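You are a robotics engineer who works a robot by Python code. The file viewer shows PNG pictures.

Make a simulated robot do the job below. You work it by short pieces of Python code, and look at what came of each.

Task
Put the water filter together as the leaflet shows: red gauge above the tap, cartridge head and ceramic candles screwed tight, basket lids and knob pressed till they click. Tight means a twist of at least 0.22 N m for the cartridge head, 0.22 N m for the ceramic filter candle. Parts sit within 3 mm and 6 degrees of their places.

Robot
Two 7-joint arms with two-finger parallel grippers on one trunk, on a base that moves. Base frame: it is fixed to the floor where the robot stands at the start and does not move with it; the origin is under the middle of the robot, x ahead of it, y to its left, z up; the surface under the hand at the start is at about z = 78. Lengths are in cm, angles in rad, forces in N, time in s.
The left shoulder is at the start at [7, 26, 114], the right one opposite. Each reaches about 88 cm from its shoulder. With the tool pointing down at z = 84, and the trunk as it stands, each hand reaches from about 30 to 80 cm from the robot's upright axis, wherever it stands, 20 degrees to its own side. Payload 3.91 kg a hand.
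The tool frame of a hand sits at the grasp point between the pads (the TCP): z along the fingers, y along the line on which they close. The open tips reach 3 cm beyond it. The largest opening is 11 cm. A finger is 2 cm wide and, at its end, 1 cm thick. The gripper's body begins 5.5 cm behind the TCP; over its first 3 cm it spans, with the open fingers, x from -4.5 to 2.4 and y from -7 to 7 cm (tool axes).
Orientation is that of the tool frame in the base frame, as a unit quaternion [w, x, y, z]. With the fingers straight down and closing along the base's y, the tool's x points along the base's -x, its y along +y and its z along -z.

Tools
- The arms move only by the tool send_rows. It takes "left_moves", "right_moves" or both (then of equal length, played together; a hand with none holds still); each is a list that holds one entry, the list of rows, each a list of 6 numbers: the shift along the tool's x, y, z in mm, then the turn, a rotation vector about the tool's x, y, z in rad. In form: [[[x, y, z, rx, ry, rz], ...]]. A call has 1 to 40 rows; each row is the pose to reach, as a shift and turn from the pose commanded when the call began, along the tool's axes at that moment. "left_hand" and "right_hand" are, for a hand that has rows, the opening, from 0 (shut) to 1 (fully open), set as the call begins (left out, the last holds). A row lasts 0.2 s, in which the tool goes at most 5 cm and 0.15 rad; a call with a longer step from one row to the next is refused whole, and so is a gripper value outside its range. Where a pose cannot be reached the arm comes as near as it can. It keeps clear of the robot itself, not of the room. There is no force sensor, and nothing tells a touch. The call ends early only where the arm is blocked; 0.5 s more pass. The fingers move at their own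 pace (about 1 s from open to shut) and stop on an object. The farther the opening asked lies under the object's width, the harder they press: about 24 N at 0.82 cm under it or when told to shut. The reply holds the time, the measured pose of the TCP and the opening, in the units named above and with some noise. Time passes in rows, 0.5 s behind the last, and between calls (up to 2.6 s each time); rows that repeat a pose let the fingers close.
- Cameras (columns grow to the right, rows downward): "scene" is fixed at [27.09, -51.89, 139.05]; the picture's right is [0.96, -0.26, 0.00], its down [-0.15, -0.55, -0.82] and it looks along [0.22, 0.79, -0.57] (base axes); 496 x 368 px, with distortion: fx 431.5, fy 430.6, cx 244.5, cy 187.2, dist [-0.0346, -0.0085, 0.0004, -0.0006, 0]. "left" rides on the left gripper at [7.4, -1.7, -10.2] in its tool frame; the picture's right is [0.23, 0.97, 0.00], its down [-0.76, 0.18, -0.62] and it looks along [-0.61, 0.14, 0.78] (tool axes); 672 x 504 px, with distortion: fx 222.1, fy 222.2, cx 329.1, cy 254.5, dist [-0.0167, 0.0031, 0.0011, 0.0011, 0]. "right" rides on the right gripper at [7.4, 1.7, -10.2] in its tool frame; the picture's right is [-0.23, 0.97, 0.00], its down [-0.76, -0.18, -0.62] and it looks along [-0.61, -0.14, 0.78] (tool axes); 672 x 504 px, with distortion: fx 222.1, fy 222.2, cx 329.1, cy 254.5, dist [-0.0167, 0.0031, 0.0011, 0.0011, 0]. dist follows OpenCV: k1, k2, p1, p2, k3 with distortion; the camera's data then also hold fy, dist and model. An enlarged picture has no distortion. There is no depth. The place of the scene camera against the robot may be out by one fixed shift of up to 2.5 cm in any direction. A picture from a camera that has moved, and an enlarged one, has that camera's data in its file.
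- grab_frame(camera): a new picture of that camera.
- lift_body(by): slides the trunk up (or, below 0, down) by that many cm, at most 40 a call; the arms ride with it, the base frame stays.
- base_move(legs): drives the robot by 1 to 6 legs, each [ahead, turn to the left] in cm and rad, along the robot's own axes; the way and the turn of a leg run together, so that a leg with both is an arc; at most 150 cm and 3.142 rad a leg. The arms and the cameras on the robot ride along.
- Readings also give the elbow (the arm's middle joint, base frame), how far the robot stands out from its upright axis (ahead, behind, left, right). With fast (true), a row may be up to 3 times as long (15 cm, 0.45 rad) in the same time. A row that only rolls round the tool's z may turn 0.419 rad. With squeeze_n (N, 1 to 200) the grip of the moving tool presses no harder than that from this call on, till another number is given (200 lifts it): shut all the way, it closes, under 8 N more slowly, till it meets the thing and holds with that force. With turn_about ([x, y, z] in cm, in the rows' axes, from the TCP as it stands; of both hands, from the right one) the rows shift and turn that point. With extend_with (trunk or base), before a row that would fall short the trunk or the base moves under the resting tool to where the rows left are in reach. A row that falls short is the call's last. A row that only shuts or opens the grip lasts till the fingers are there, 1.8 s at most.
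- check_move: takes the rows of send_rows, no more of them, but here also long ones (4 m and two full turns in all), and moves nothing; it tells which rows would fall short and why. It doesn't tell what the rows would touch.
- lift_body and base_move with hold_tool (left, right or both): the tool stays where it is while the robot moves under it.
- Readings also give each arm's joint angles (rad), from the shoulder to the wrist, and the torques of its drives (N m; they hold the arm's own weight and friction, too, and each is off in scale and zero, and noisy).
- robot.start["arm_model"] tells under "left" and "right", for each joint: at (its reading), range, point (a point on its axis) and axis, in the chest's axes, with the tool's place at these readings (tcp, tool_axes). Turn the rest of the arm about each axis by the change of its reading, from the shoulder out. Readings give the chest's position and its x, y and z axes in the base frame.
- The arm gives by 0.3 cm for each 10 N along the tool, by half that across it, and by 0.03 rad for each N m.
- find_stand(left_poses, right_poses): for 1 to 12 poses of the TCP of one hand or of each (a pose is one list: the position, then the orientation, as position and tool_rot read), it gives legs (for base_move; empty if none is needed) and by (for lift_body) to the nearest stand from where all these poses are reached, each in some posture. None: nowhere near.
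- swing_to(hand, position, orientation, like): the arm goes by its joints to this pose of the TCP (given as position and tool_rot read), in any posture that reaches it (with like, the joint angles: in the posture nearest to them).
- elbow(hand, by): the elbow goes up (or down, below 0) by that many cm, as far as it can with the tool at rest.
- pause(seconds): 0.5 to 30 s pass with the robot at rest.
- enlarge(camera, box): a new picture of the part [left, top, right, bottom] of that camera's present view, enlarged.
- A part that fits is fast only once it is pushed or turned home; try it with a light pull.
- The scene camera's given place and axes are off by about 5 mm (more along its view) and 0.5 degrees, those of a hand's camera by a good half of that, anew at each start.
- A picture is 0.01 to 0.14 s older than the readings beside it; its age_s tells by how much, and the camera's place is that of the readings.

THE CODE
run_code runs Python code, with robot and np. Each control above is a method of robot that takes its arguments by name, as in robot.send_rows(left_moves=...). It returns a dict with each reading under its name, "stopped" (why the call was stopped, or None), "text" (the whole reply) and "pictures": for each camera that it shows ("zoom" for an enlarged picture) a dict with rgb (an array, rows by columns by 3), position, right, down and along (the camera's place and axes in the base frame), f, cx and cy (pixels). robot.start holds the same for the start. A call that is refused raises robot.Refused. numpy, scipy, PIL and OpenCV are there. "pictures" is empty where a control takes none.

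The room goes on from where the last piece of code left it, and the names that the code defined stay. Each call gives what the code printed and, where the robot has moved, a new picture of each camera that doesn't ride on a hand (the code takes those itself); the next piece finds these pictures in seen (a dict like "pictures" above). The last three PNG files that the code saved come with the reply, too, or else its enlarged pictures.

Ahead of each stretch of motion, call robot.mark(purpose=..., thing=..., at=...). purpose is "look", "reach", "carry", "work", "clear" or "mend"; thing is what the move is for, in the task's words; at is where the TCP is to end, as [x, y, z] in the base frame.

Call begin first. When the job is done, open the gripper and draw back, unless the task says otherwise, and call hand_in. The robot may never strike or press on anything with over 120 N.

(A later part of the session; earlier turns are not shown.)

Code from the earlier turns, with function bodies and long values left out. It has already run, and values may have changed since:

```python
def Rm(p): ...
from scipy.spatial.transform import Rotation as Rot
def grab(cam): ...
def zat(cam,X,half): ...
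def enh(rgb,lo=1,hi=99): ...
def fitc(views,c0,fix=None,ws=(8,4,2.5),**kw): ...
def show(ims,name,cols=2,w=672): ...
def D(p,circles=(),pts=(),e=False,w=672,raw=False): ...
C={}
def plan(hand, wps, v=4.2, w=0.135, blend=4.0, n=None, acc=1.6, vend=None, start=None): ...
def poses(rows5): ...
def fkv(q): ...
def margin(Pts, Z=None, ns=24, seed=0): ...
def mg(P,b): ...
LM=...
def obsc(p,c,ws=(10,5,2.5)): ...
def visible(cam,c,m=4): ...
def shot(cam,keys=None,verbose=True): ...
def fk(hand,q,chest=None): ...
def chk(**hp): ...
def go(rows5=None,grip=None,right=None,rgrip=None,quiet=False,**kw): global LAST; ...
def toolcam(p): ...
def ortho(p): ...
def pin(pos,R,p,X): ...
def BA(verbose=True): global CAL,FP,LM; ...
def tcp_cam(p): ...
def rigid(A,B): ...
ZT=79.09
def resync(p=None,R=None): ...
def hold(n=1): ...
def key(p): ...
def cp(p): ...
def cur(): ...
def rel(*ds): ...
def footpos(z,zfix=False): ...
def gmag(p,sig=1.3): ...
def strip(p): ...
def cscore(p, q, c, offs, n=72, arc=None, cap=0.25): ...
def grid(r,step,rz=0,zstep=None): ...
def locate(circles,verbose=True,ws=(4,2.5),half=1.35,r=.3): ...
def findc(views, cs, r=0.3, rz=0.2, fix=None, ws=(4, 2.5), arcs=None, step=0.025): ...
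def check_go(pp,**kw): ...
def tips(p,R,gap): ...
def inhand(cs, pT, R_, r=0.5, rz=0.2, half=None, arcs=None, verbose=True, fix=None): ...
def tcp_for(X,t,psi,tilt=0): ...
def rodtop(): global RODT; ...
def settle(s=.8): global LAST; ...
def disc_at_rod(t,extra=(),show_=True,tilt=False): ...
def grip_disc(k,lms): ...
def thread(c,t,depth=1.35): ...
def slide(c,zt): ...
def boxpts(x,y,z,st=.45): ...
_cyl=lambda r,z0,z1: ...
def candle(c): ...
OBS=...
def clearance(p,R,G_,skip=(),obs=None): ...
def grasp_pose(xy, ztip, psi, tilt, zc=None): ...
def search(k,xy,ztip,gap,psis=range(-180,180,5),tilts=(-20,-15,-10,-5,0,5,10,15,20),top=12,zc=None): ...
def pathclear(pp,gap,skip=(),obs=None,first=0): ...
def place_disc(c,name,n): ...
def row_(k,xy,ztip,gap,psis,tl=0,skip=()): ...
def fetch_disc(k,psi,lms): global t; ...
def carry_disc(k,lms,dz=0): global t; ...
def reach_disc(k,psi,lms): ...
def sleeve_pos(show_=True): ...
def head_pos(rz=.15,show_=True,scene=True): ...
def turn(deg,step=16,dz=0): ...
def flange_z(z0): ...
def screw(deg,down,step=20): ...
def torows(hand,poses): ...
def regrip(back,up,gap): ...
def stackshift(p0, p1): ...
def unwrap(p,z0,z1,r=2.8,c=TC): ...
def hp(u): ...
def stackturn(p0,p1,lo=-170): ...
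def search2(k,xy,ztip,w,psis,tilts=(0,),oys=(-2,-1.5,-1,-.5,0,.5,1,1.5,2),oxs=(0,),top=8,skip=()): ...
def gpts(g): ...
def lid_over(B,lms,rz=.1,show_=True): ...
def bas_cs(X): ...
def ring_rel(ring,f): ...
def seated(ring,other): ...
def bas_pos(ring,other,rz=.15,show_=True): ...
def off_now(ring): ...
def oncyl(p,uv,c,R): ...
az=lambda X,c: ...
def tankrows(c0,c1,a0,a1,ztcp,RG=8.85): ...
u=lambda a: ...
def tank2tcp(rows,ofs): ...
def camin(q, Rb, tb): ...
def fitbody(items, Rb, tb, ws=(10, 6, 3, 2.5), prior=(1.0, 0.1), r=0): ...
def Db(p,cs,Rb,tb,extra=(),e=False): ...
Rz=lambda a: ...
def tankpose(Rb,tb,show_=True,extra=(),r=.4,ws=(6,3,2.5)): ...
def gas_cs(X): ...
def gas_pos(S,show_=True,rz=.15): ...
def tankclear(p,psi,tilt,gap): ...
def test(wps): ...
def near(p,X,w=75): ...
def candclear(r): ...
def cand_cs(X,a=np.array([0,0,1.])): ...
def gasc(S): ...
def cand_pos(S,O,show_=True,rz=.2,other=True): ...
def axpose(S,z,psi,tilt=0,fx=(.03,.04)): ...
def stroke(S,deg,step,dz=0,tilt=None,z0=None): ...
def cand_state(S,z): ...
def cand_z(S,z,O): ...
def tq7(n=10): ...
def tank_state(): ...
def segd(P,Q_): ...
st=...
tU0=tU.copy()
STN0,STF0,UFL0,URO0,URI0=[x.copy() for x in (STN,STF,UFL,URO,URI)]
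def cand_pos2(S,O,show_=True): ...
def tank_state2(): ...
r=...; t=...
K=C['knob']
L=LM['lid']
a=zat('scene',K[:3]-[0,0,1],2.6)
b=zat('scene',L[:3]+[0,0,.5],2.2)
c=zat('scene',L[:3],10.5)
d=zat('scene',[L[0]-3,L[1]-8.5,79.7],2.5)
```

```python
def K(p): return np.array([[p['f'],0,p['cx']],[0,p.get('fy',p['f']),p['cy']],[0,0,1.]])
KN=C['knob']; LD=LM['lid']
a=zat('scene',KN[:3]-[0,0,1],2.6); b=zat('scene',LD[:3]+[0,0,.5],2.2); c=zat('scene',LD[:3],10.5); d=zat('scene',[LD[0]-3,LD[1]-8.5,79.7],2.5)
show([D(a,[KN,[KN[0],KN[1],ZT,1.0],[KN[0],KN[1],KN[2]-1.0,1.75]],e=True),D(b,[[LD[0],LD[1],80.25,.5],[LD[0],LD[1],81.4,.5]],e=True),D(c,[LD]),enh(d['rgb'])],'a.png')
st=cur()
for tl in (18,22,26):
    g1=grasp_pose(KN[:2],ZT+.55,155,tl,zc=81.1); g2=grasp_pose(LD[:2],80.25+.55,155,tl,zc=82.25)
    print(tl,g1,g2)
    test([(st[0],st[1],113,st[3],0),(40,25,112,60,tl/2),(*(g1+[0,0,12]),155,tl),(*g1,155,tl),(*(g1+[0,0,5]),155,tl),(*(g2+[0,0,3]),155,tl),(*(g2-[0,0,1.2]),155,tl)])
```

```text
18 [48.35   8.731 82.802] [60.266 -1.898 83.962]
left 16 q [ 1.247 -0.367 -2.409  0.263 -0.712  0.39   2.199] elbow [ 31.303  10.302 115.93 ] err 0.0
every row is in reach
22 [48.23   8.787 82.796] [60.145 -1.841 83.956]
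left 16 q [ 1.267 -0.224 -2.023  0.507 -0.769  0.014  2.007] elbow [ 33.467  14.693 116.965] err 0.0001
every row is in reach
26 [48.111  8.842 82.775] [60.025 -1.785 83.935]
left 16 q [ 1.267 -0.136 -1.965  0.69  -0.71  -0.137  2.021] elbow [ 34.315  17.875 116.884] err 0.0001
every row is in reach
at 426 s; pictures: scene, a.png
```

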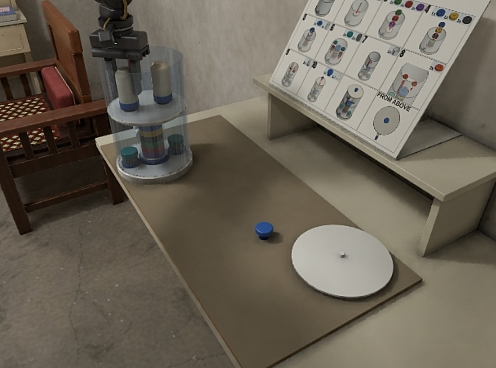

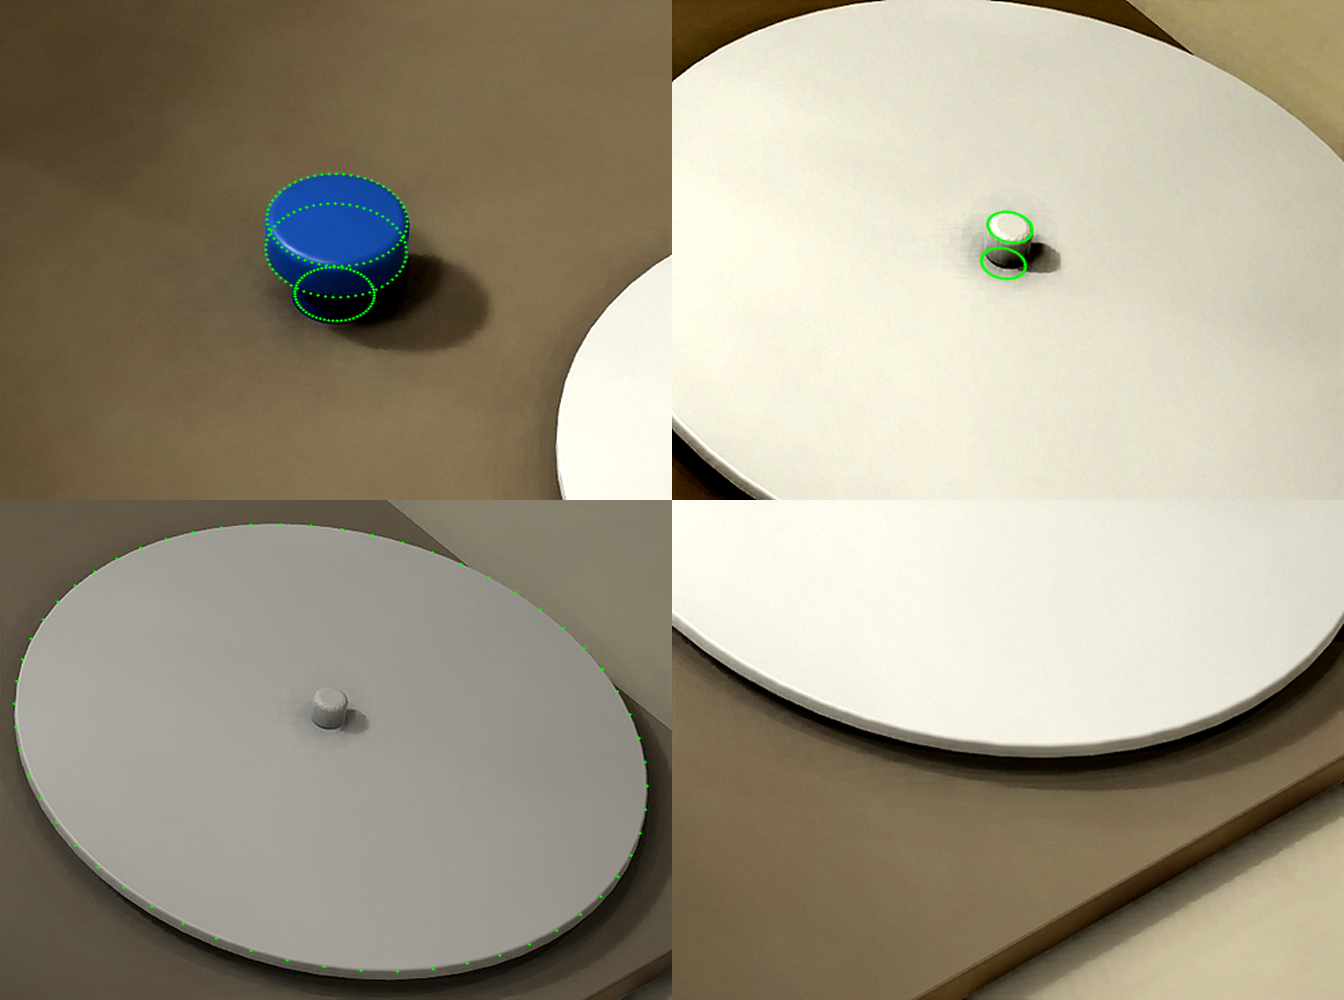

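```python
def gauge_az(ctr,R=8.85):
    grab('scene'); G=np.array([ctr[0]+9*np.cos(np.radians(105.4)),ctr[1]+9*np.sin(np.radians(105.4)),100.5]); v=zat('scene',G,4.5); q=cp(v)
    im=v['rgb'].astype(float); m=(im[...,0]>1.7*im[...,1])&(im[...,0]>1.7*im[...,2])&(im[...,0]>50)
    res=[]
    for row in range(0,im.shape[0],12):
        u=np.nonzero(m[row])[0]
        if len(u)<10: continue
        az=[]
        for uu in (u.min()-.5,u.max()+.5):
            d=np.array([(uu-q['cx'])/q['f'],(row-q['cy'])/q['f'],1])@Rm(q); o=q['position'][:2]-ctr[:2]
            A_,B_,C_=d[:2]@d[:2],2*o@d[:2],o@o-R*R; t=(-B_+np.sqrt(B_*B_-4*A_*C_))/2/A_; P=q['position']+t*d
            az+= [np.degrees(np.arctan2(P[1]-ctr[1],P[0]-ctr[0]))]
        res.append([*az,np.mean(az),P[2]])
    print(np.round(np.array(res),1)); return v
v=gauge_az(tU0[:2]+[-.015,-.06])
v2=zat('scene',[28.1,50.6,93],12)
a=grab('left')
show([v['rgb'],v2['rgb'],a['rgb']],'a.png')
```

```text
[[109.  105.6 107.3 103.2]
 [109.  106.4 107.7 102.8]]
at 426 s; pictures: a.png
```

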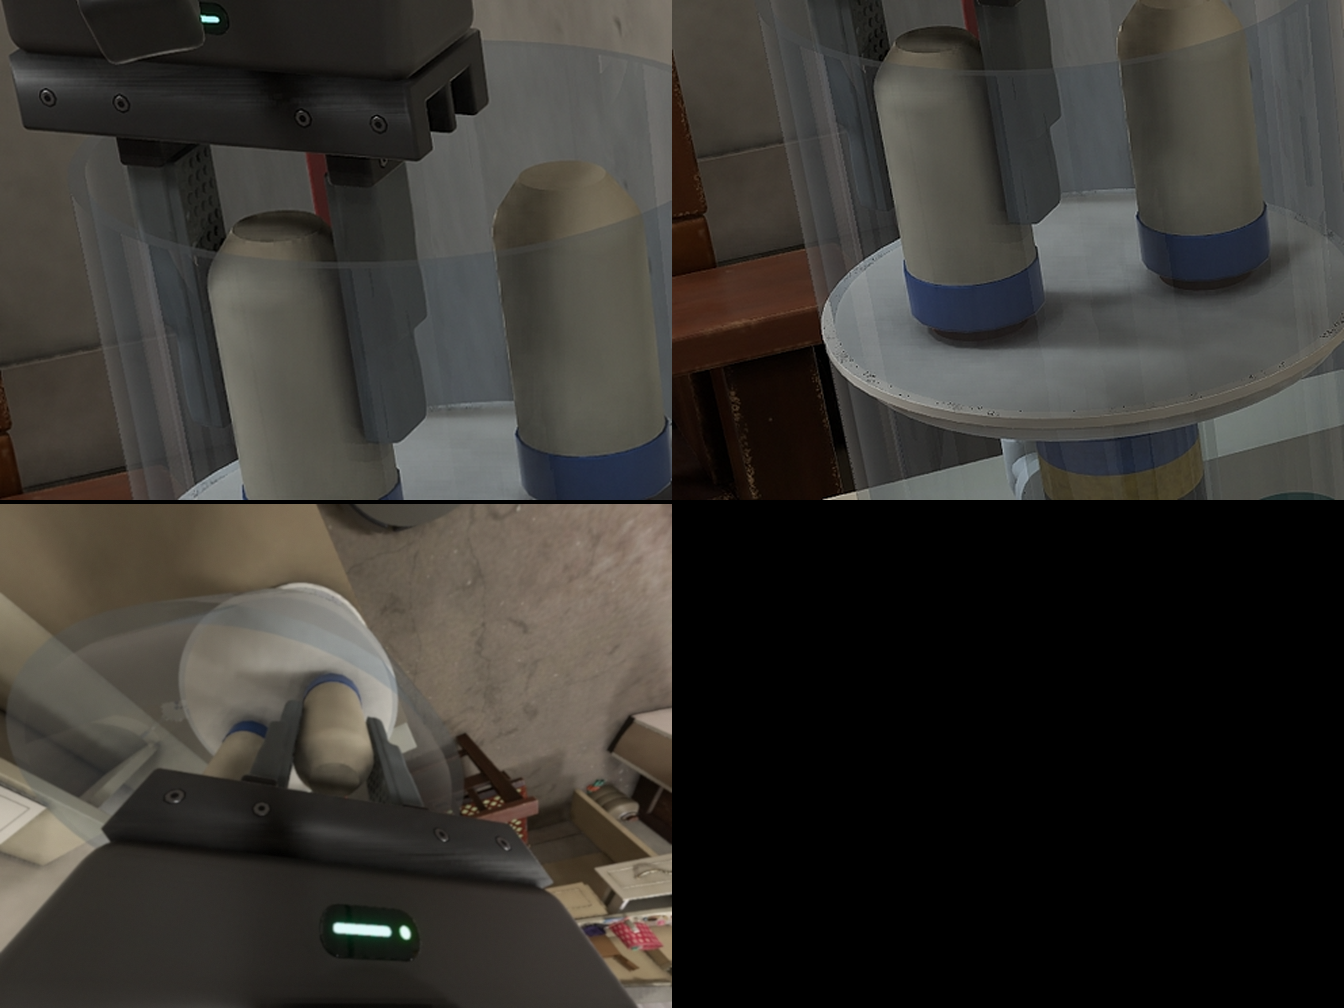

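```python
PS,TL=155,22
g1=grasp_pose(KN[:2],ZT+.55,PS,TL,zc=81.1)
st=cur(); st[2]+=.3; st[3]+=1
pp=plan('left',[(st[0],st[1],113,st[3]+20,0),(38,24,112,40,10),(*(g1+[-1,.5,9]),140,TL),(*(g1+[0,0,3.2]),PS,TL)],start=st,w=.143,blend=[2.5,10,5],acc=2.2,vend=1.6)
i0=int(np.argmax(pp[:,2]>110)); print(len(pp),i0,[pathclear(pp[i:i+1],4.8)[0] for i in range(i0,len(pp))]); print([float(tankclear(r_[:3],r_[3],r_[4],4.8)[0]) for r_ in pp[:6]]); print(np.round(pp[:6],2))
P_=poses(pp); print(max(np.linalg.norm(Rot.from_matrix(P_[i][1].T@P_[i+1][1]).as_rotvec()) for i in range(len(pp)-1)))
```

```text
36 2 [1.77, 3.54, 3.47, 3.4, 3.33, 3.27, 3.2, 3.13, 3.07, 3.0, 2.93, 2.9, 3.02, 3.36, 4.02, 4.84, 5.73, 6.72, 7.91, 8.95, 9.63, 9.82, 8.83, 7.82, 7.4, 7.9, 8.97, 10.28, 10.31, 8.47, 6.23, 3.59, 1.86, 1.31]
[0.75, 0.75, 2.11, 3.79, 3.75, 3.61]
[[  26.62   40.82  103.58 -115.56    0.  ]
 [  26.62   40.82  107.06 -109.07    0.  ]
 [  26.63   40.81  111.19 -101.26    0.01]
 [  27.02   40.23  112.96  -93.15    0.35]
 [  27.69   39.24  112.91  -85.06    0.94]
 [  28.35   38.26  112.85  -76.97    1.52]]
0.14159997988420223
at 426 s; pictures: none, as the robot has not moved
```

```python
robot.mark(purpose='clear',thing='second ceramic candle, screwed tight',at=[26.62,40.82,113])
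r=go(np.array([st]),grip=4.85,quiet=True)
if r['left_finger_gap']<4.6: r=go(hold(),quiet=True)
robot.mark(purpose='reach',thing='blue knob',at=list(np.round(g1,2)))
r=check_go(pp); settle(.5)
pT,R_,pics=locate([KN,LD,URO0+[-.02,-.06,0,0]]); print(R_.T@(KN[:3]-pT))
a=grab('left'); grab('scene'); c=zat('left',KN[:3]-[0,0,1],3); d=zat('scene',[30.5,42,98],12)
show([a['rgb'],D(c,[KN,[KN[0],KN[1],ZT,1.0],[KN[0],KN[1],80.55,1.75]],e=True),d['rgb'],D(zat('left',LD[:3],10),[LD],e=False)],'a.png')
v=gauge_az(tU0[:2]+[-.015,-.06])
```

```text
left t 434.2 cmd [ 48.23   8.79  86.   155.    22.  ] err [-0.01 -0.02 -0.07] [-0.003  0.005  0.002] gap 4.87 q [ 1.37  0.3  -1.93  1.61 -0.88 -0.48  2.34] tq [23.33, -0.42, 8.37, 1.03, 0.39, -0.28, 0.01] chestz 128.79
located nz [ 0.04   0.019 -0.005 -0.002 -0.001 -0.001] inl [44, 65] tcp [48.356  8.784 85.968] tcp-cmd [ 0.126 -0.003 -0.028] rot err [ 0.     0.005 -0.002]
[ 1.102 -0.041  4.305]
[[109.   99.9 104.5 105. ]
 [109.   99.9 104.4 104.5]
 [109.  100.1 104.5 104.1]
 [109.  100.  104.5 103.6]
 [109.  100.  104.5 103.1]
 [109.  100.  104.5 102.6]
 [109.   99.9 104.4 102.1]
 [109.   99.9 104.4 101.6]
 [106.1 100.1 103.1 101.1]
 [103.4 100.1 101.7 100.6]]
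at 435 s; pictures: scene, a.png
```

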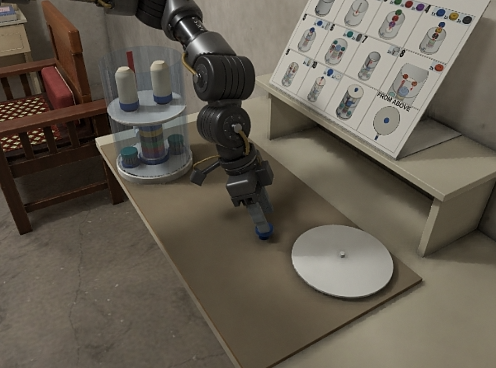

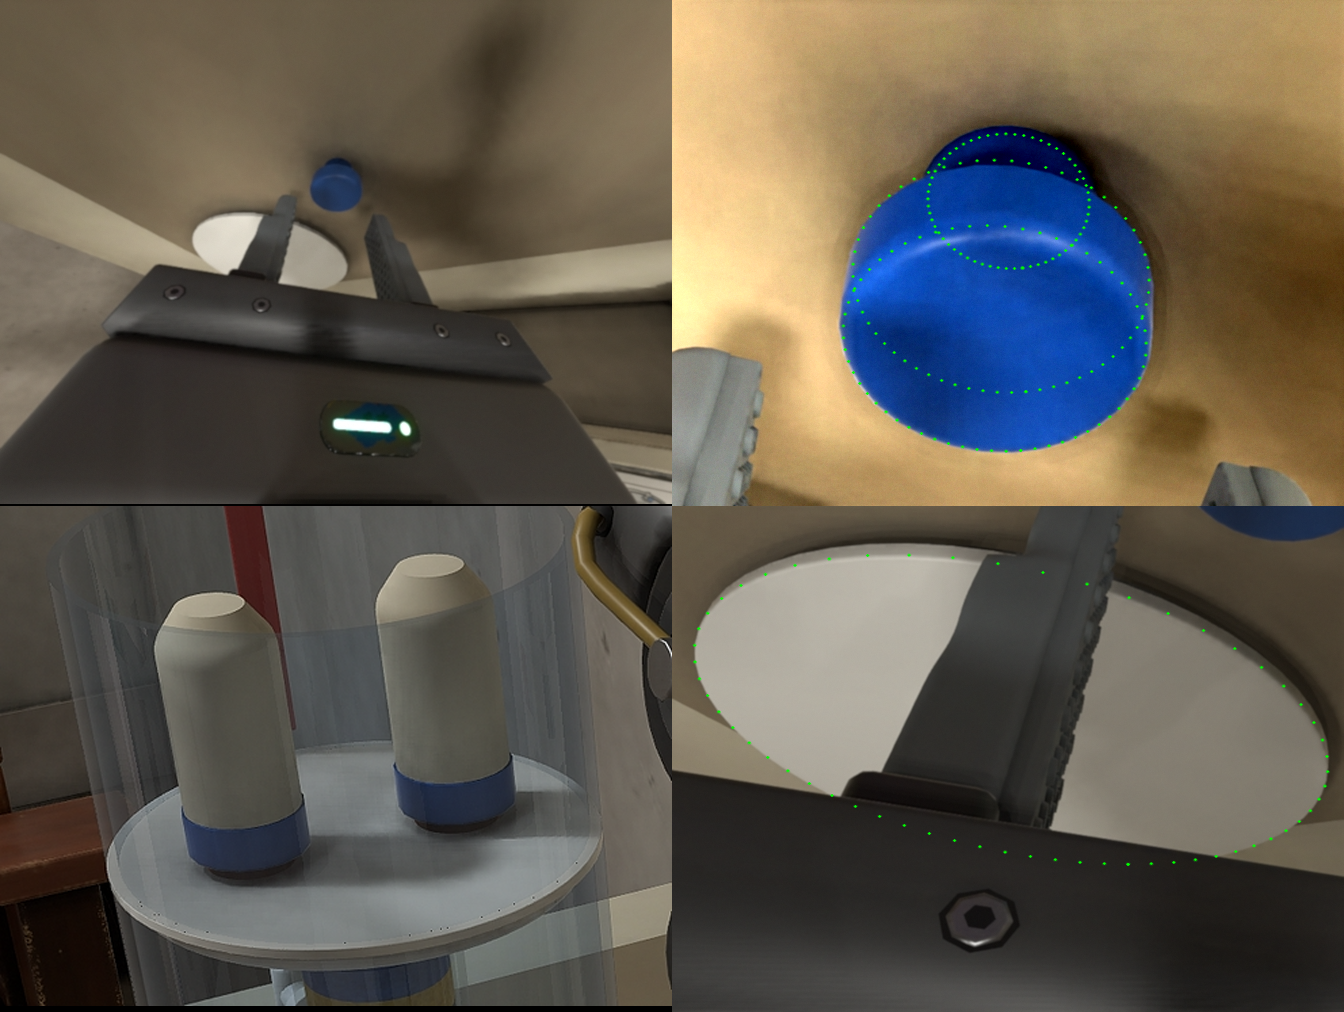

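```python
sc_=zat('scene',KN[:3]-[0,0,1],2.6)
def far(p,X,w=75):
    a0,a1=near(p,X,w); return (a0+np.pi,a1+np.pi)
print('head low',fitc([c],[KN[0],KN[1],80.65,1.75],fix=[0,1],ws=(8,4,2.5),arc=near(c,KN,70)))
print('stem foot',fitc([c],[KN[0],KN[1],ZT,1.08],fix=[0,1,2],ws=(6,4,2.5),arc=near(c,KN,50)))
print('top far',fitc([c],KN,fix=[0,1],ws=(4,2.5),arc=far(c,KN,80)))
r=check_go(plan('left',[(g1[0]-.04,g1[1],g1[2],PS,TL)],acc=1.2,vend=.7))
r=go(hold(),grip=0); settle(.5)
pT,R_,pics=locate([KN,LD]); print(R_.T@(KN[:3]-pT))
c=zat('left',KN[:3]-[0,0,1],3); grab('scene'); d=zat('scene',KN[:3],4)
show([D(c,[KN,[KN[0],KN[1],ZT,1.08],[KN[0],KN[1],80.65,1.75]],e=True),D(d,[KN,[KN[0],KN[1],ZT,1.08]],e=True)],'a.png')
```

```text
head low (array([48.851,  8.497, 80.691,  1.798]), 0.24916057644728418)
stem foot (array([48.851,  8.497, 79.09 ,  1.102]), 0.014470115859579306)
top far (array([48.851,  8.497, 81.589,  1.709]), 0.22105856802017607)
left t 435.8 cmd [ 48.19   8.79  82.8  155.    22.  ] err [-0.   -0.06 -0.14] [-0.002  0.005 -0.004] gap 4.87 q [ 1.31  0.29 -1.94  1.54 -0.82 -0.49  2.26] tq [22.26, -0.66, 8.23, 0.84, 0.45, -0.19, 0.01] chestz 128.79
left t 436.6 cmd [ 48.19   8.79  82.8  155.    22.  ] err [-0.01 -0.06 -0.14] [-0.001 -0.001 -0.001] gap 3.41 q [ 1.31  0.28 -1.96  1.54 -0.79 -0.5   2.26] tq [23.04, -0.43, 8.58, 1.06, 0.34, -0.22, 0.07] chestz 128.95
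located nz [ 0.054 -0.24  -0.047  0.    -0.001  0.002] inl [51, 32] tcp [48.141  8.811 82.649] tcp-cmd [-0.049  0.024 -0.147] rot err [-0.004 -0.004  0.   ]
[-0.306  0.018  1.301]
at 437 s; pictures: scene, a.png
```

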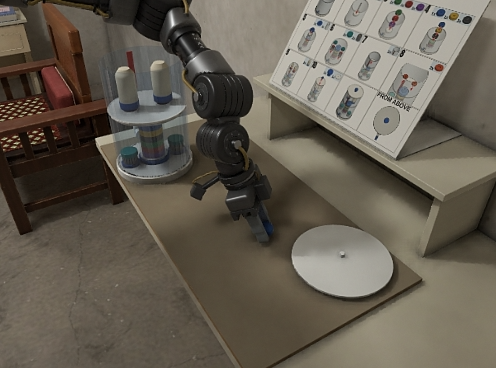

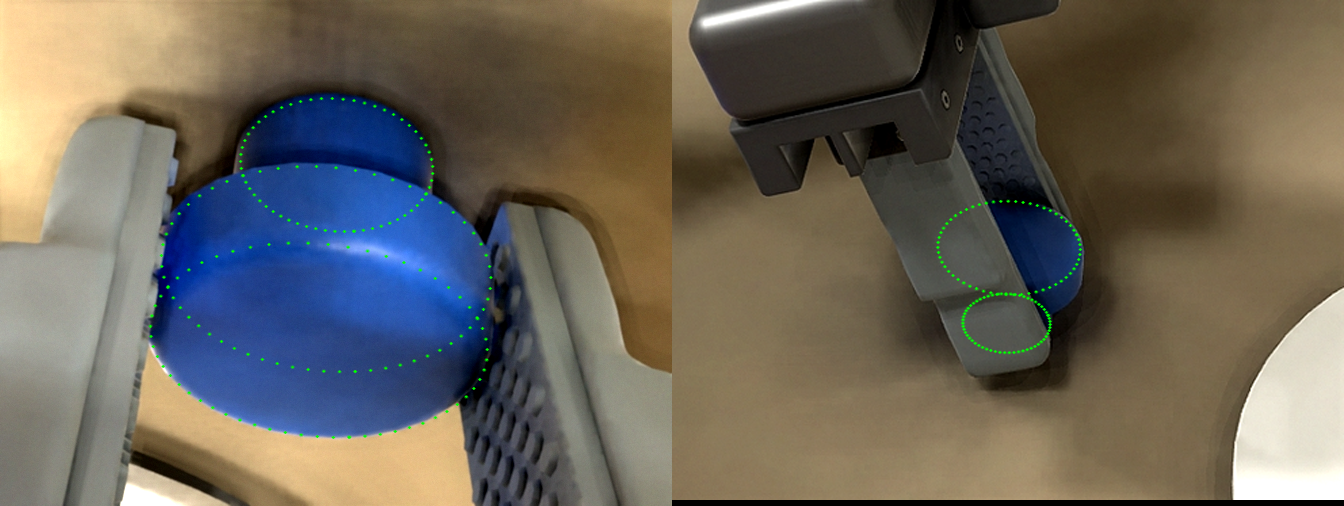

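```python
tK=R_.T@(np.r_[KN[:2],ZT]-pT); aK=R_.T@np.array([0,0,1.]); print(tK,aK)
del OBS['knob']
pre=tcp_for([LD[0],LD[1],83.1],tK,PS,TL); c0=cur()
pp=plan('left',[(c0[0],c0[1],c0[2]+5.2,PS,TL),(pre[0],pre[1],pre[2]+1.2,PS,TL),(*pre,PS,TL)],blend=[3,1.2],acc=1.2,vend=.8)
print(np.round(pp,1),pathclear(pp,3.4))
robot.mark(purpose='carry',thing='blue knob onto the pin of the big lid',at=list(np.round(pre-[0,0,2.7],2)))
r=check_go(pp); settle(.5)
pT,R_,pics=locate([LD]); grab('scene')
def knob_cs(X,a=np.array([0,0,1.])): X=np.array(X); return [[*X,1.1],[*(X+a*1.6),1.8],[*(X+a*2.5),1.71]]
X=pT+R_@tK; a=zat('left',X-[0,0,.6],3.2); b=zat('scene',X-[0,0,1],3.5); e_=zat('left',LD[:3],10)
pin=[[LD[0],LD[1],80.35,.55],[LD[0],LD[1],81.4,.45]]
show([D(a,knob_cs(X,R_@aK)+pin,e=True),D(b,knob_cs(X)+pin),D(e_,[LD]),enh(a['rgb'])],'a.png'); print(X-LD[:3])
```

```text
[0.632 0.024 3.588] [-0.379 -0.002 -0.925]
[[ 48.2   8.8  83.4 155.   22. ]
 [ 48.2   8.8  85.1 155.   22. ]
 [ 48.9   8.1  87.4 155.   22. ]
 [ 51.5   5.8  88.  155.   22. ]
 [ 54.2   3.4  87.9 155.   22. ]
 [ 56.5   1.3  87.9 155.   22. ]
 [ 58.3  -0.3  87.9 155.   22. ]
 [ 59.6  -1.4  87.8 155.   22. ]
 [ 60.1  -1.8  87.  155.   22. ]
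 [ 60.1  -1.8  86.7 155.   22. ]] (2.46, 'lid', 9)
left t 439.4 cmd [ 60.07  -1.83  86.66 155.    22.  ] err [ 0.09 -0.24 -0.1 ] [-0.003 -0.001 -0.002] gap 3.41 q [ 1.34 -0.14 -1.92  0.73 -0.85 -0.11  2.05] tq [25.7, -2.19, 6.0, -0.31, 0.51, -0.21, 0.03] chestz 128.94
located nz [ 0.019 -0.066  0.078 -0.    -0.    -0.001] inl [71] tcp [60.19  -1.907 86.613] tcp-cmd [ 0.117 -0.073 -0.051] rot err [-0.004 -0.002 -0.001]
[ 0.125 -0.088  2.841]
at 440 s; pictures: scene, a.png
```

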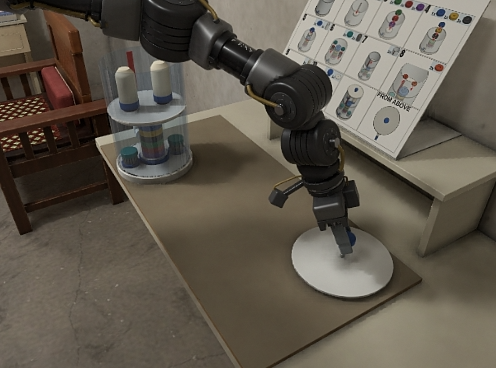

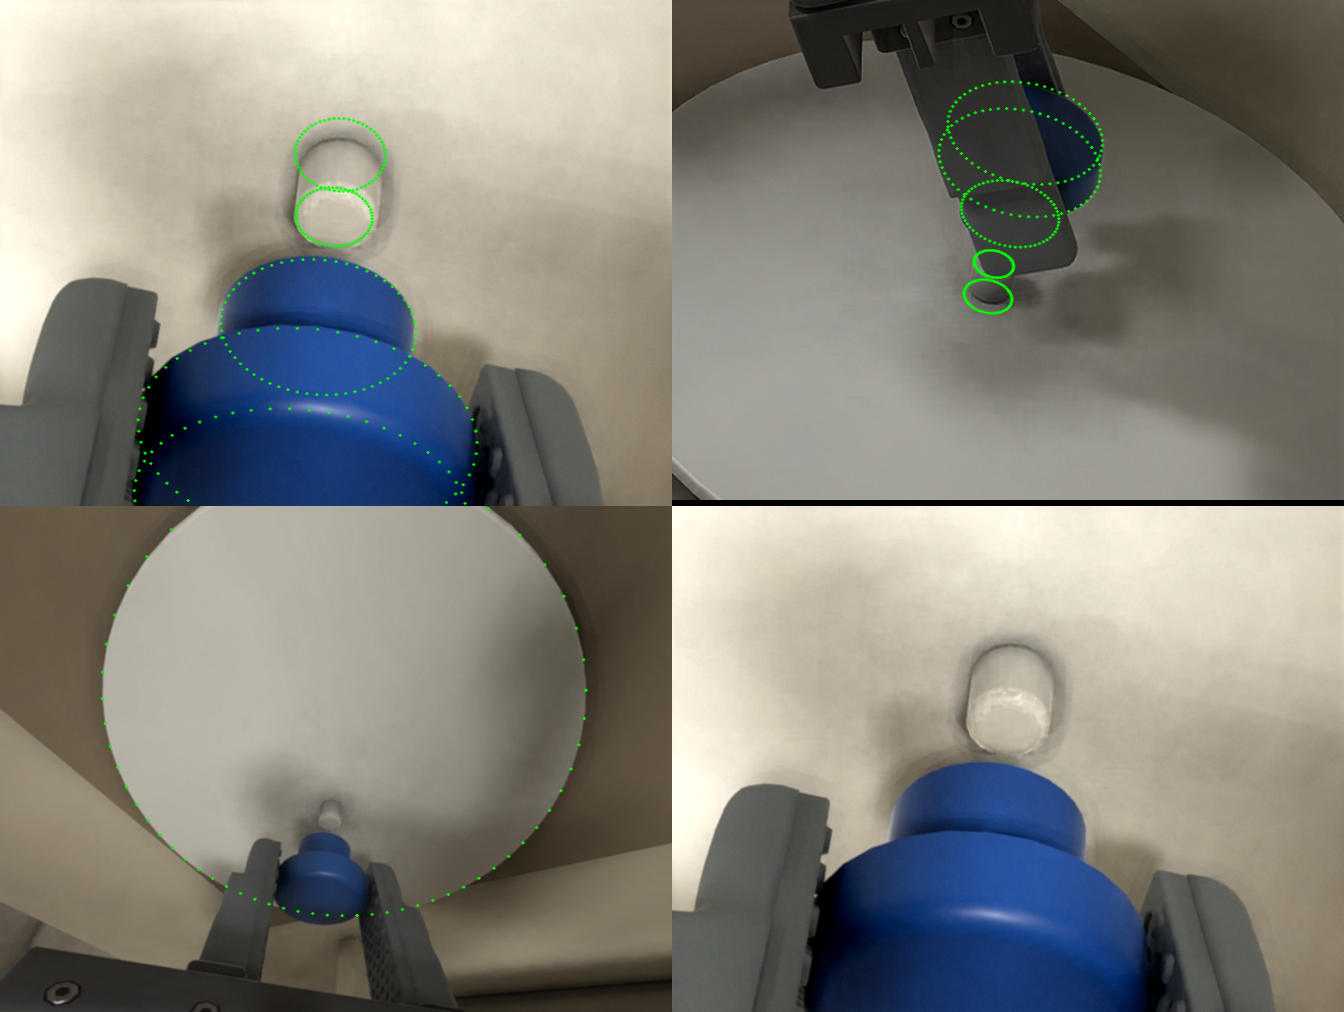

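```python
a=zat('left',[LD[0],LD[1],81],1.3); b=zat('scene',[LD[0],LD[1],80.6],1.3)
f1=fitc([a],[LD[0],LD[1],80.6,.5],fix=[0,1],ws=(6,4,2.5),arc=near(a,LD,70)); print('foot left',f1)
f2=fitc([b],[LD[0],LD[1],80.6,.5],fix=[0,1],ws=(5,3,2.5),arc=near(b,LD,70)); print('foot scene',f2)
f3=fitc([a],[LD[0],LD[1],80.6,.5],fix=[2,3],ws=(6,4,2.5),arc=near(a,LD,80)); print('foot left xy',f3)
f4=fitc([a],[LD[0],LD[1],81.45,.38],fix=[0,1],ws=(6,4,2.5)); print('top left',f4)
k=zat('left',X+[0,0,1.3],2.6)
o,i=findc([k],knob_cs(X,R_@aK),r=.1,rz=.1,arcs=[near(k,X,70),near(k,X,50),far(k,X,70)]); print('knob',o[0][:3]-X,i)
show([D(a,[f1[0],f4[0]],e=True),D(b,[f2[0]],e=True),D(k,o,e=True)],'a.png')
```

```text
foot left (array([60.77 , -2.133, 80.686,  0.506]), 0.27968514415614604)
foot scene (array([60.77 , -2.133, 80.569,  0.484]), 0.2158027808478088)
foot left xy (array([60.83 , -2.155, 80.6  ,  0.5  ]), 0.5045305458290513)
top left (array([60.77 , -2.133, 81.507,  0.412]), 0.5974737391749184)
knob [-0.035 -0.015 -0.012] [98, 94, 92]
at 440 s; pictures: a.png
```

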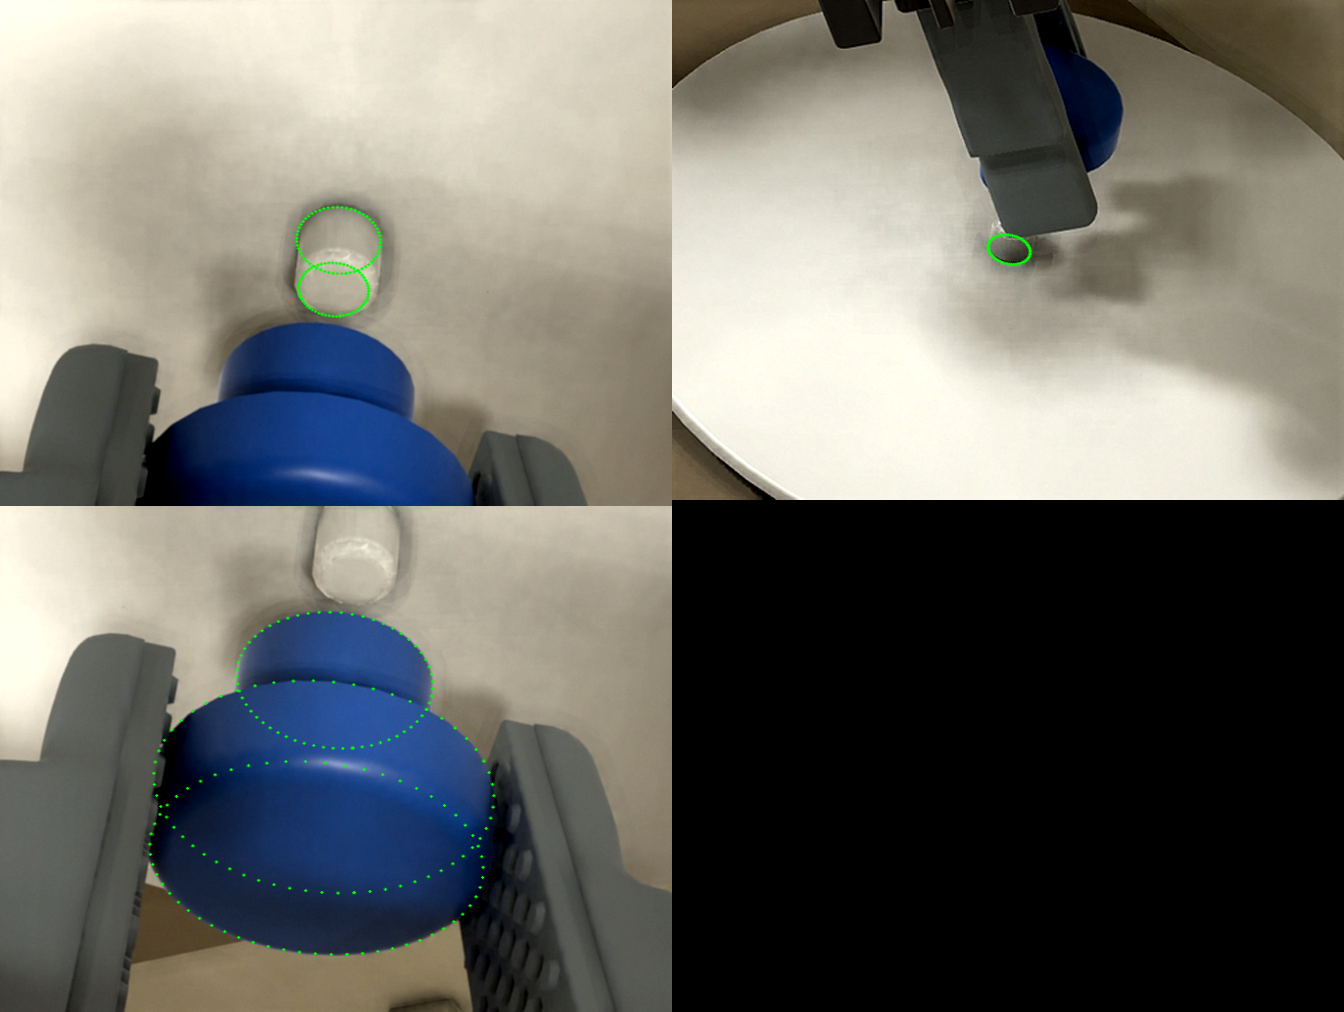

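```python
tK=R_.T@(o[0][:3]-pT)
r=check_go(rel((-.03,.04,-.6),(-.05,.07,-1.1),(-.05,.07,-1.33))); settle(.5)
PINF=np.array([60.785,-2.135,80.66,.505])
def knob_pos(show_=True):
    pT,R_,pics=locate([LD]); X=pT+R_@tK; k=zat('left',X+[0,0,.7],2.8)
    o,i=findc([k],knob_cs(X,R_@aK),r=.15,rz=.2,arcs=[near(k,X,70),near(k,X,50),far(k,X,70)])
    print('knob foot',o[0][:3],i,'off pin',o[0][:2]-PINF[:2],'over lid',o[0][2]-PINF[2],'slip',o[0][:3]-X)
    if show_: show([D(k,o+[PINF,[*PINF[:3],1.1]],e=True),enh(k['rgb'])],'a.png')
    return o[0],pT,R_
ko,pT,R_=knob_pos()
```

```text
left t 441.0 cmd [ 60.02  -1.76  85.33 155.    22.  ] err [-0.1  -0.05 -0.14] [-0.005 -0.    -0.002] gap 3.41 q [ 1.32 -0.15 -1.92  0.7  -0.83 -0.11  2.04] tq [26.06, -2.39, 5.85, -0.71, 0.42, -0.11, 0.03] chestz 128.94
located nz [ 0.147 -0.073  0.062 -0.001 -0.001 -0.   ] inl [77] tcp [60.051 -1.781 85.177] tcp-cmd [ 0.028 -0.016 -0.157] rot err [-0.002 -0.002 -0.001]
knob foot [60.72  -2.101 81.603] [100, 92, 81] off pin [-0.065  0.034] over lid 0.9431583548660143 slip [0. 0. 0.]
at 442 s; pictures: scene, a.png
```

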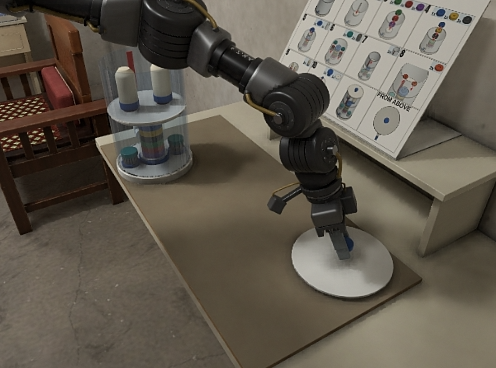

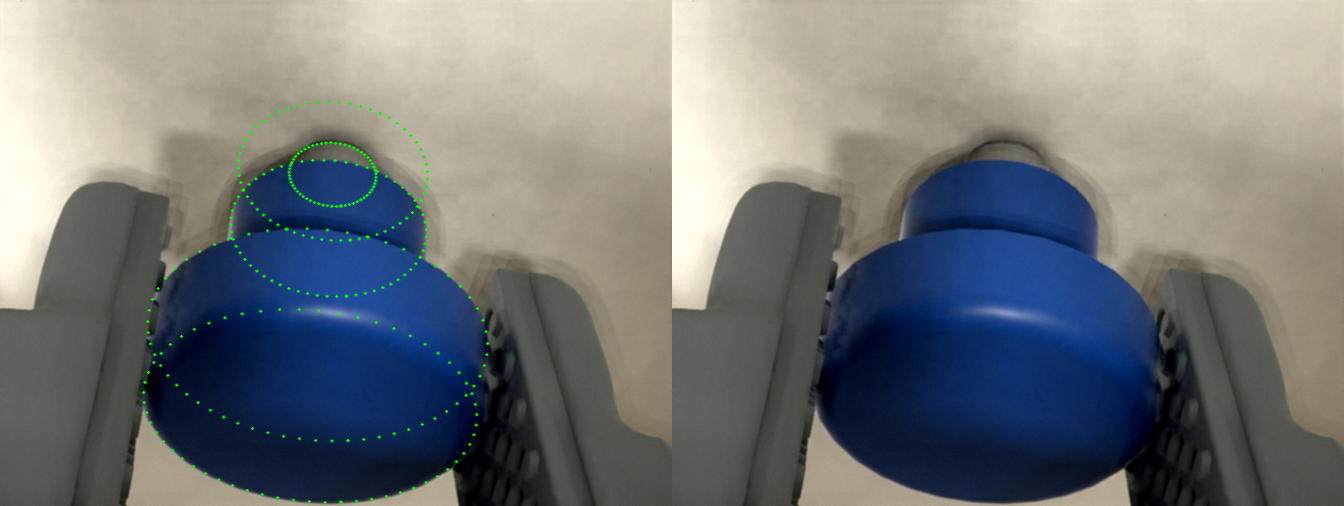

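```python
r=check_go(rel((.03,-.015,-.25),(.04,-.02,-.5),(.04,-.02,-.7))); settle(.5)
ko,pT,R_=knob_pos()
```

```text
left t 442.5 cmd [ 60.06  -1.78  84.63 155.    22.  ] err [ 0.08  0.   -0.06] [-0.002 -0.003 -0.001] gap 3.41 q [ 1.3  -0.16 -1.93  0.66 -0.82 -0.09  2.02] tq [25.46, -2.99, 5.1, -0.47, 0.53, -0.29, 0.08] chestz 128.94
located nz [ 0.155 -0.038 -0.01  -0.001 -0.001 -0.001] inl [78] tcp [60.2   -1.818 84.562] tcp-cmd [ 0.137 -0.033 -0.071] rot err [-0.002 -0.002 -0.001]
knob foot [60.857 -2.135 81.002] [90, 98, 78] off pin [ 0.072 -0.   ] over lid 0.3421169763850429 slip [-0.011  0.005  0.013]
at 443 s; pictures: scene, a.png
```

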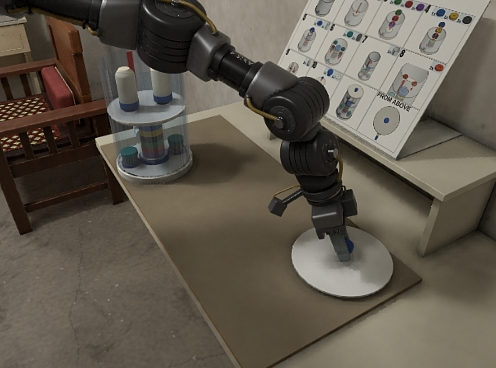

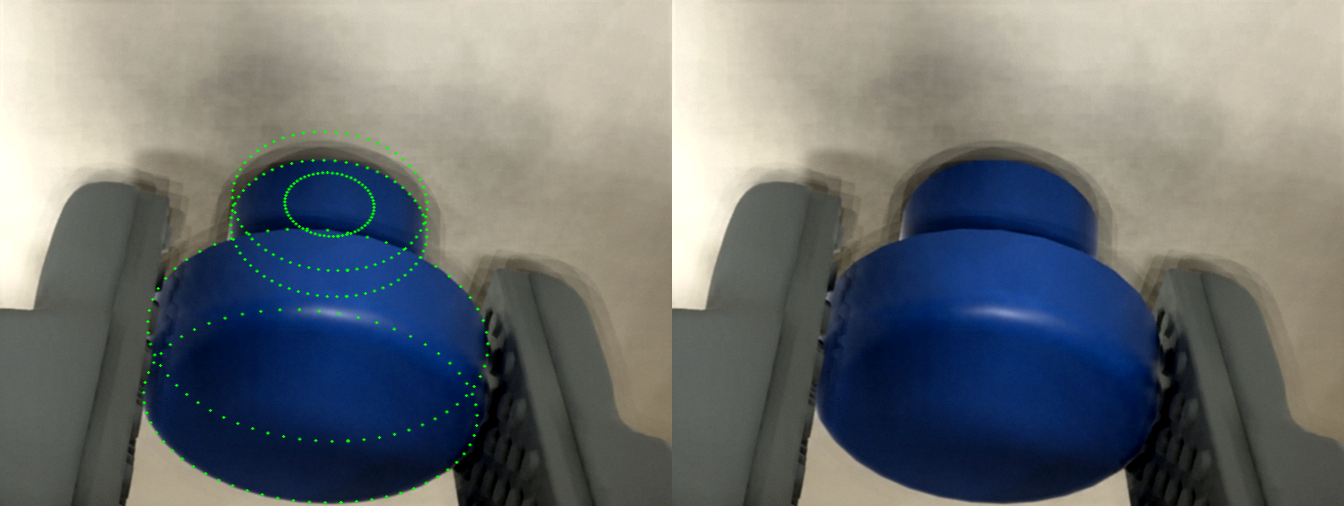

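```python
robot.mark(purpose='work',thing='press the blue knob onto the lid till it clicks',at=[60.1,-1.8,84.2])
h=np.array([np.cos(np.radians(-25)),np.sin(np.radians(-25))]); cK=cur()
r=check_go(rel((-.04,0,-.3),(*(h*.03-[.04,0]),-.6),(*(h*.08-[.04,0]),-.9),(*(h*.13-[.04,0]),-1.2),(*(h*.16-[.04,0]),-1.4)))
ko,pT,R_=knob_pos()
```

```text
left t 444.2 cmd [ 60.17  -1.85  83.23 155.    22.  ] err [-0.11  0.07  0.85] [-0.005 -0.009 -0.002] gap 3.41 q [ 1.28 -0.18 -1.94  0.62 -0.8  -0.08  2.  ] tq [15.7, -2.85, 2.62, -0.11, 0.11, 0.16, -0.01] chestz 129.14
located nz [ 0.157  0.045  0.119 -0.    -0.001 -0.001] inl [77] tcp [60.137 -1.8   84.124] tcp-cmd [-0.031  0.052  0.891] rot err [-0.006 -0.009 -0.001]
knob foot [60.79  -2.118 80.594] [100, 84, 81] off pin [0.005 0.017] over lid -0.06636436271742241 slip [-0.041  0.016  0.037]
at 444 s; pictures: scene, a.png
```

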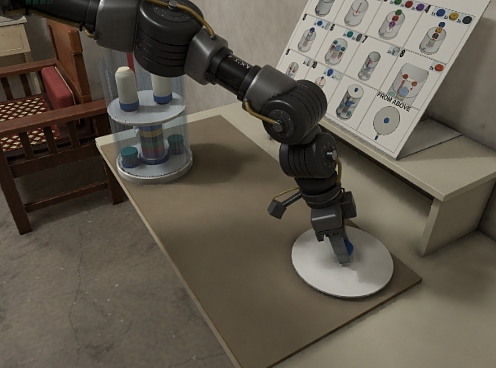

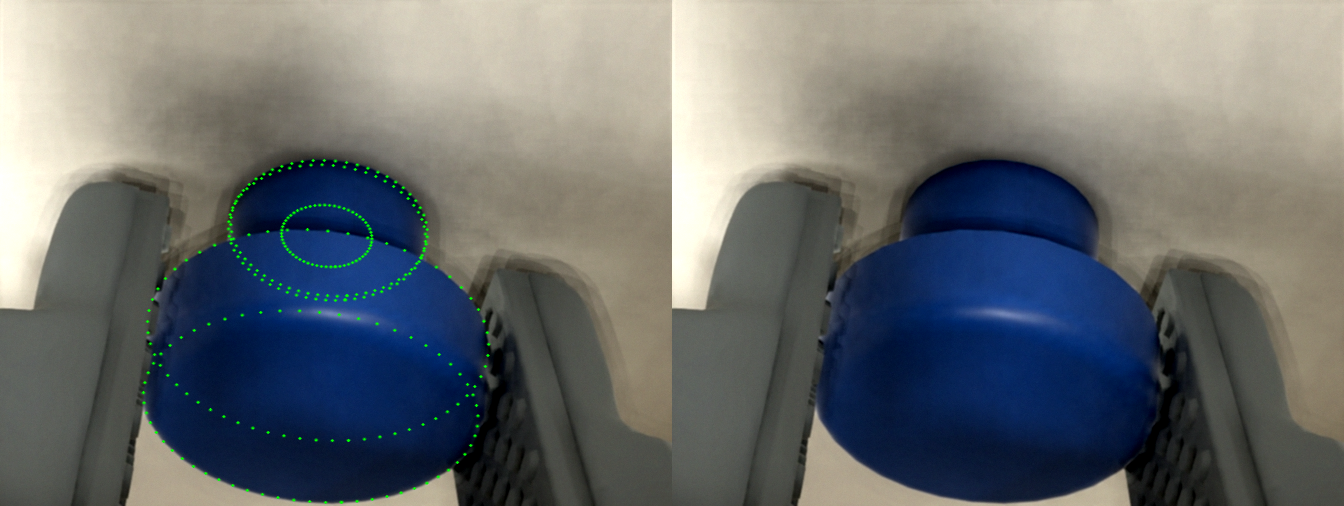

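```python
r=check_go(rel((*(h*.04),-.25),(*(h*.07),-.45)))
ko,pT,R_=knob_pos()
```

```text
left t 444.8 cmd [ 60.23  -1.88  82.78 155.    22.  ] err [-0.12  0.06  1.25] [-0.009 -0.016  0.   ] gap 3.43 q [ 1.28 -0.18 -1.94  0.6  -0.8  -0.08  1.99] tq [12.11, -1.83, 1.71, 0.09, -0.13, 0.31, 0.07] chestz 129.18
located nz [ 0.096 -0.129  0.134 -0.001 -0.001 -0.001] inl [78] tcp [60.147 -1.801 84.091] tcp-cmd [-0.084  0.081  1.308] rot err [-0.008 -0.013 -0.001]
knob foot [60.79  -2.116 80.617] [100, 62, 92] off pin [0.005 0.019] over lid -0.042924458820365885 slip [-0.066  0.026  0.09 ]
at 445 s; pictures: scene, a.png
```

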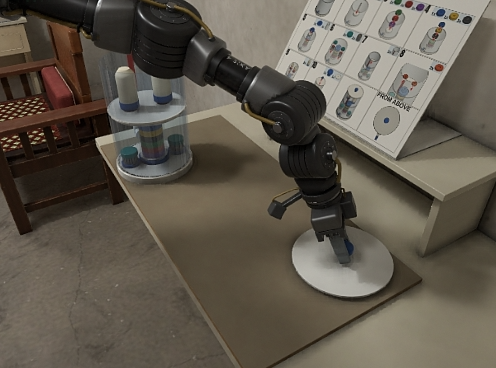

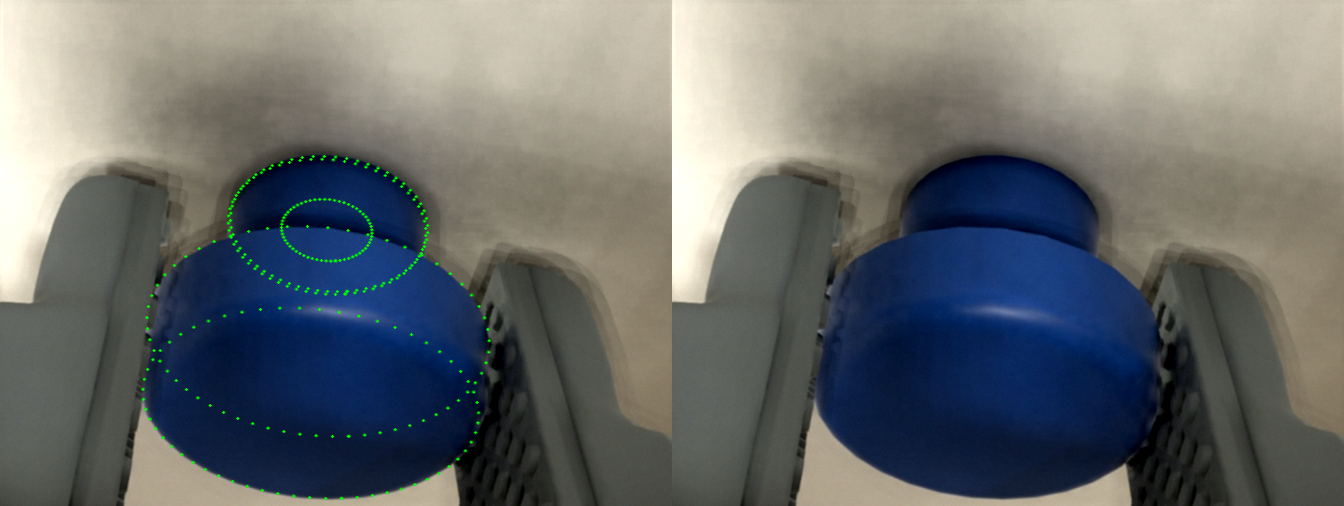

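```python
robot.mark(purpose='work',thing='light pull on the blue knob: the big lid must come with it',at=[60.06,-1.78,85.7])
r=check_go(np.array([[60.15,-1.83,83.4,PS,TL],[60.08,-1.79,84.1,PS,TL],[60.06,-1.78,84.6,PS,TL],[60.06,-1.78,85.3,PS,TL],[60.06,-1.78,85.7,PS,TL]])); settle(.5)
bL=grab('left'); grab('scene'); pT,R_=tcp_cam(cp(bL)); print(pT)
lidz=LD[2]+(pT[2]-84.12)
e_=zat('left',[LD[0],LD[1],lidz],10.3); s_=zat('scene',[LD[0],LD[1],lidz],10.3)
LB={'edge':[0,0,0,9.405]}
Rl,tl_,i=fitbody([(e_,LB['edge']),(s_,LB['edge'])],np.eye(3),[LD[0],LD[1],lidz],r=.4,ws=(6,3,2.5)); print(tl_,Rl[:,2],i)
show([Db(e_,[LB['edge']],Rl,tl_,()),Db(s_,[LB['edge']],Rl,tl_,())],'a.png')
```

```text
left t 446.2 cmd [ 60.06  -1.78  85.7  155.    22.  ] err [ 0.02 -0.07 -0.12] [-0.001  0.001 -0.001] gap 3.4 q [ 1.33 -0.15 -1.96  0.72 -0.82 -0.09  2.07] tq [27.22, -2.16, 6.26, -0.68, 0.51, -0.31, 0.04] chestz 129.2
[60.321 -2.156 85.683]
[60.65  -2.201 81.769] [-0.003 -0.005  1.   ] [72, 54]
at 447 s; pictures: scene, a.png
```

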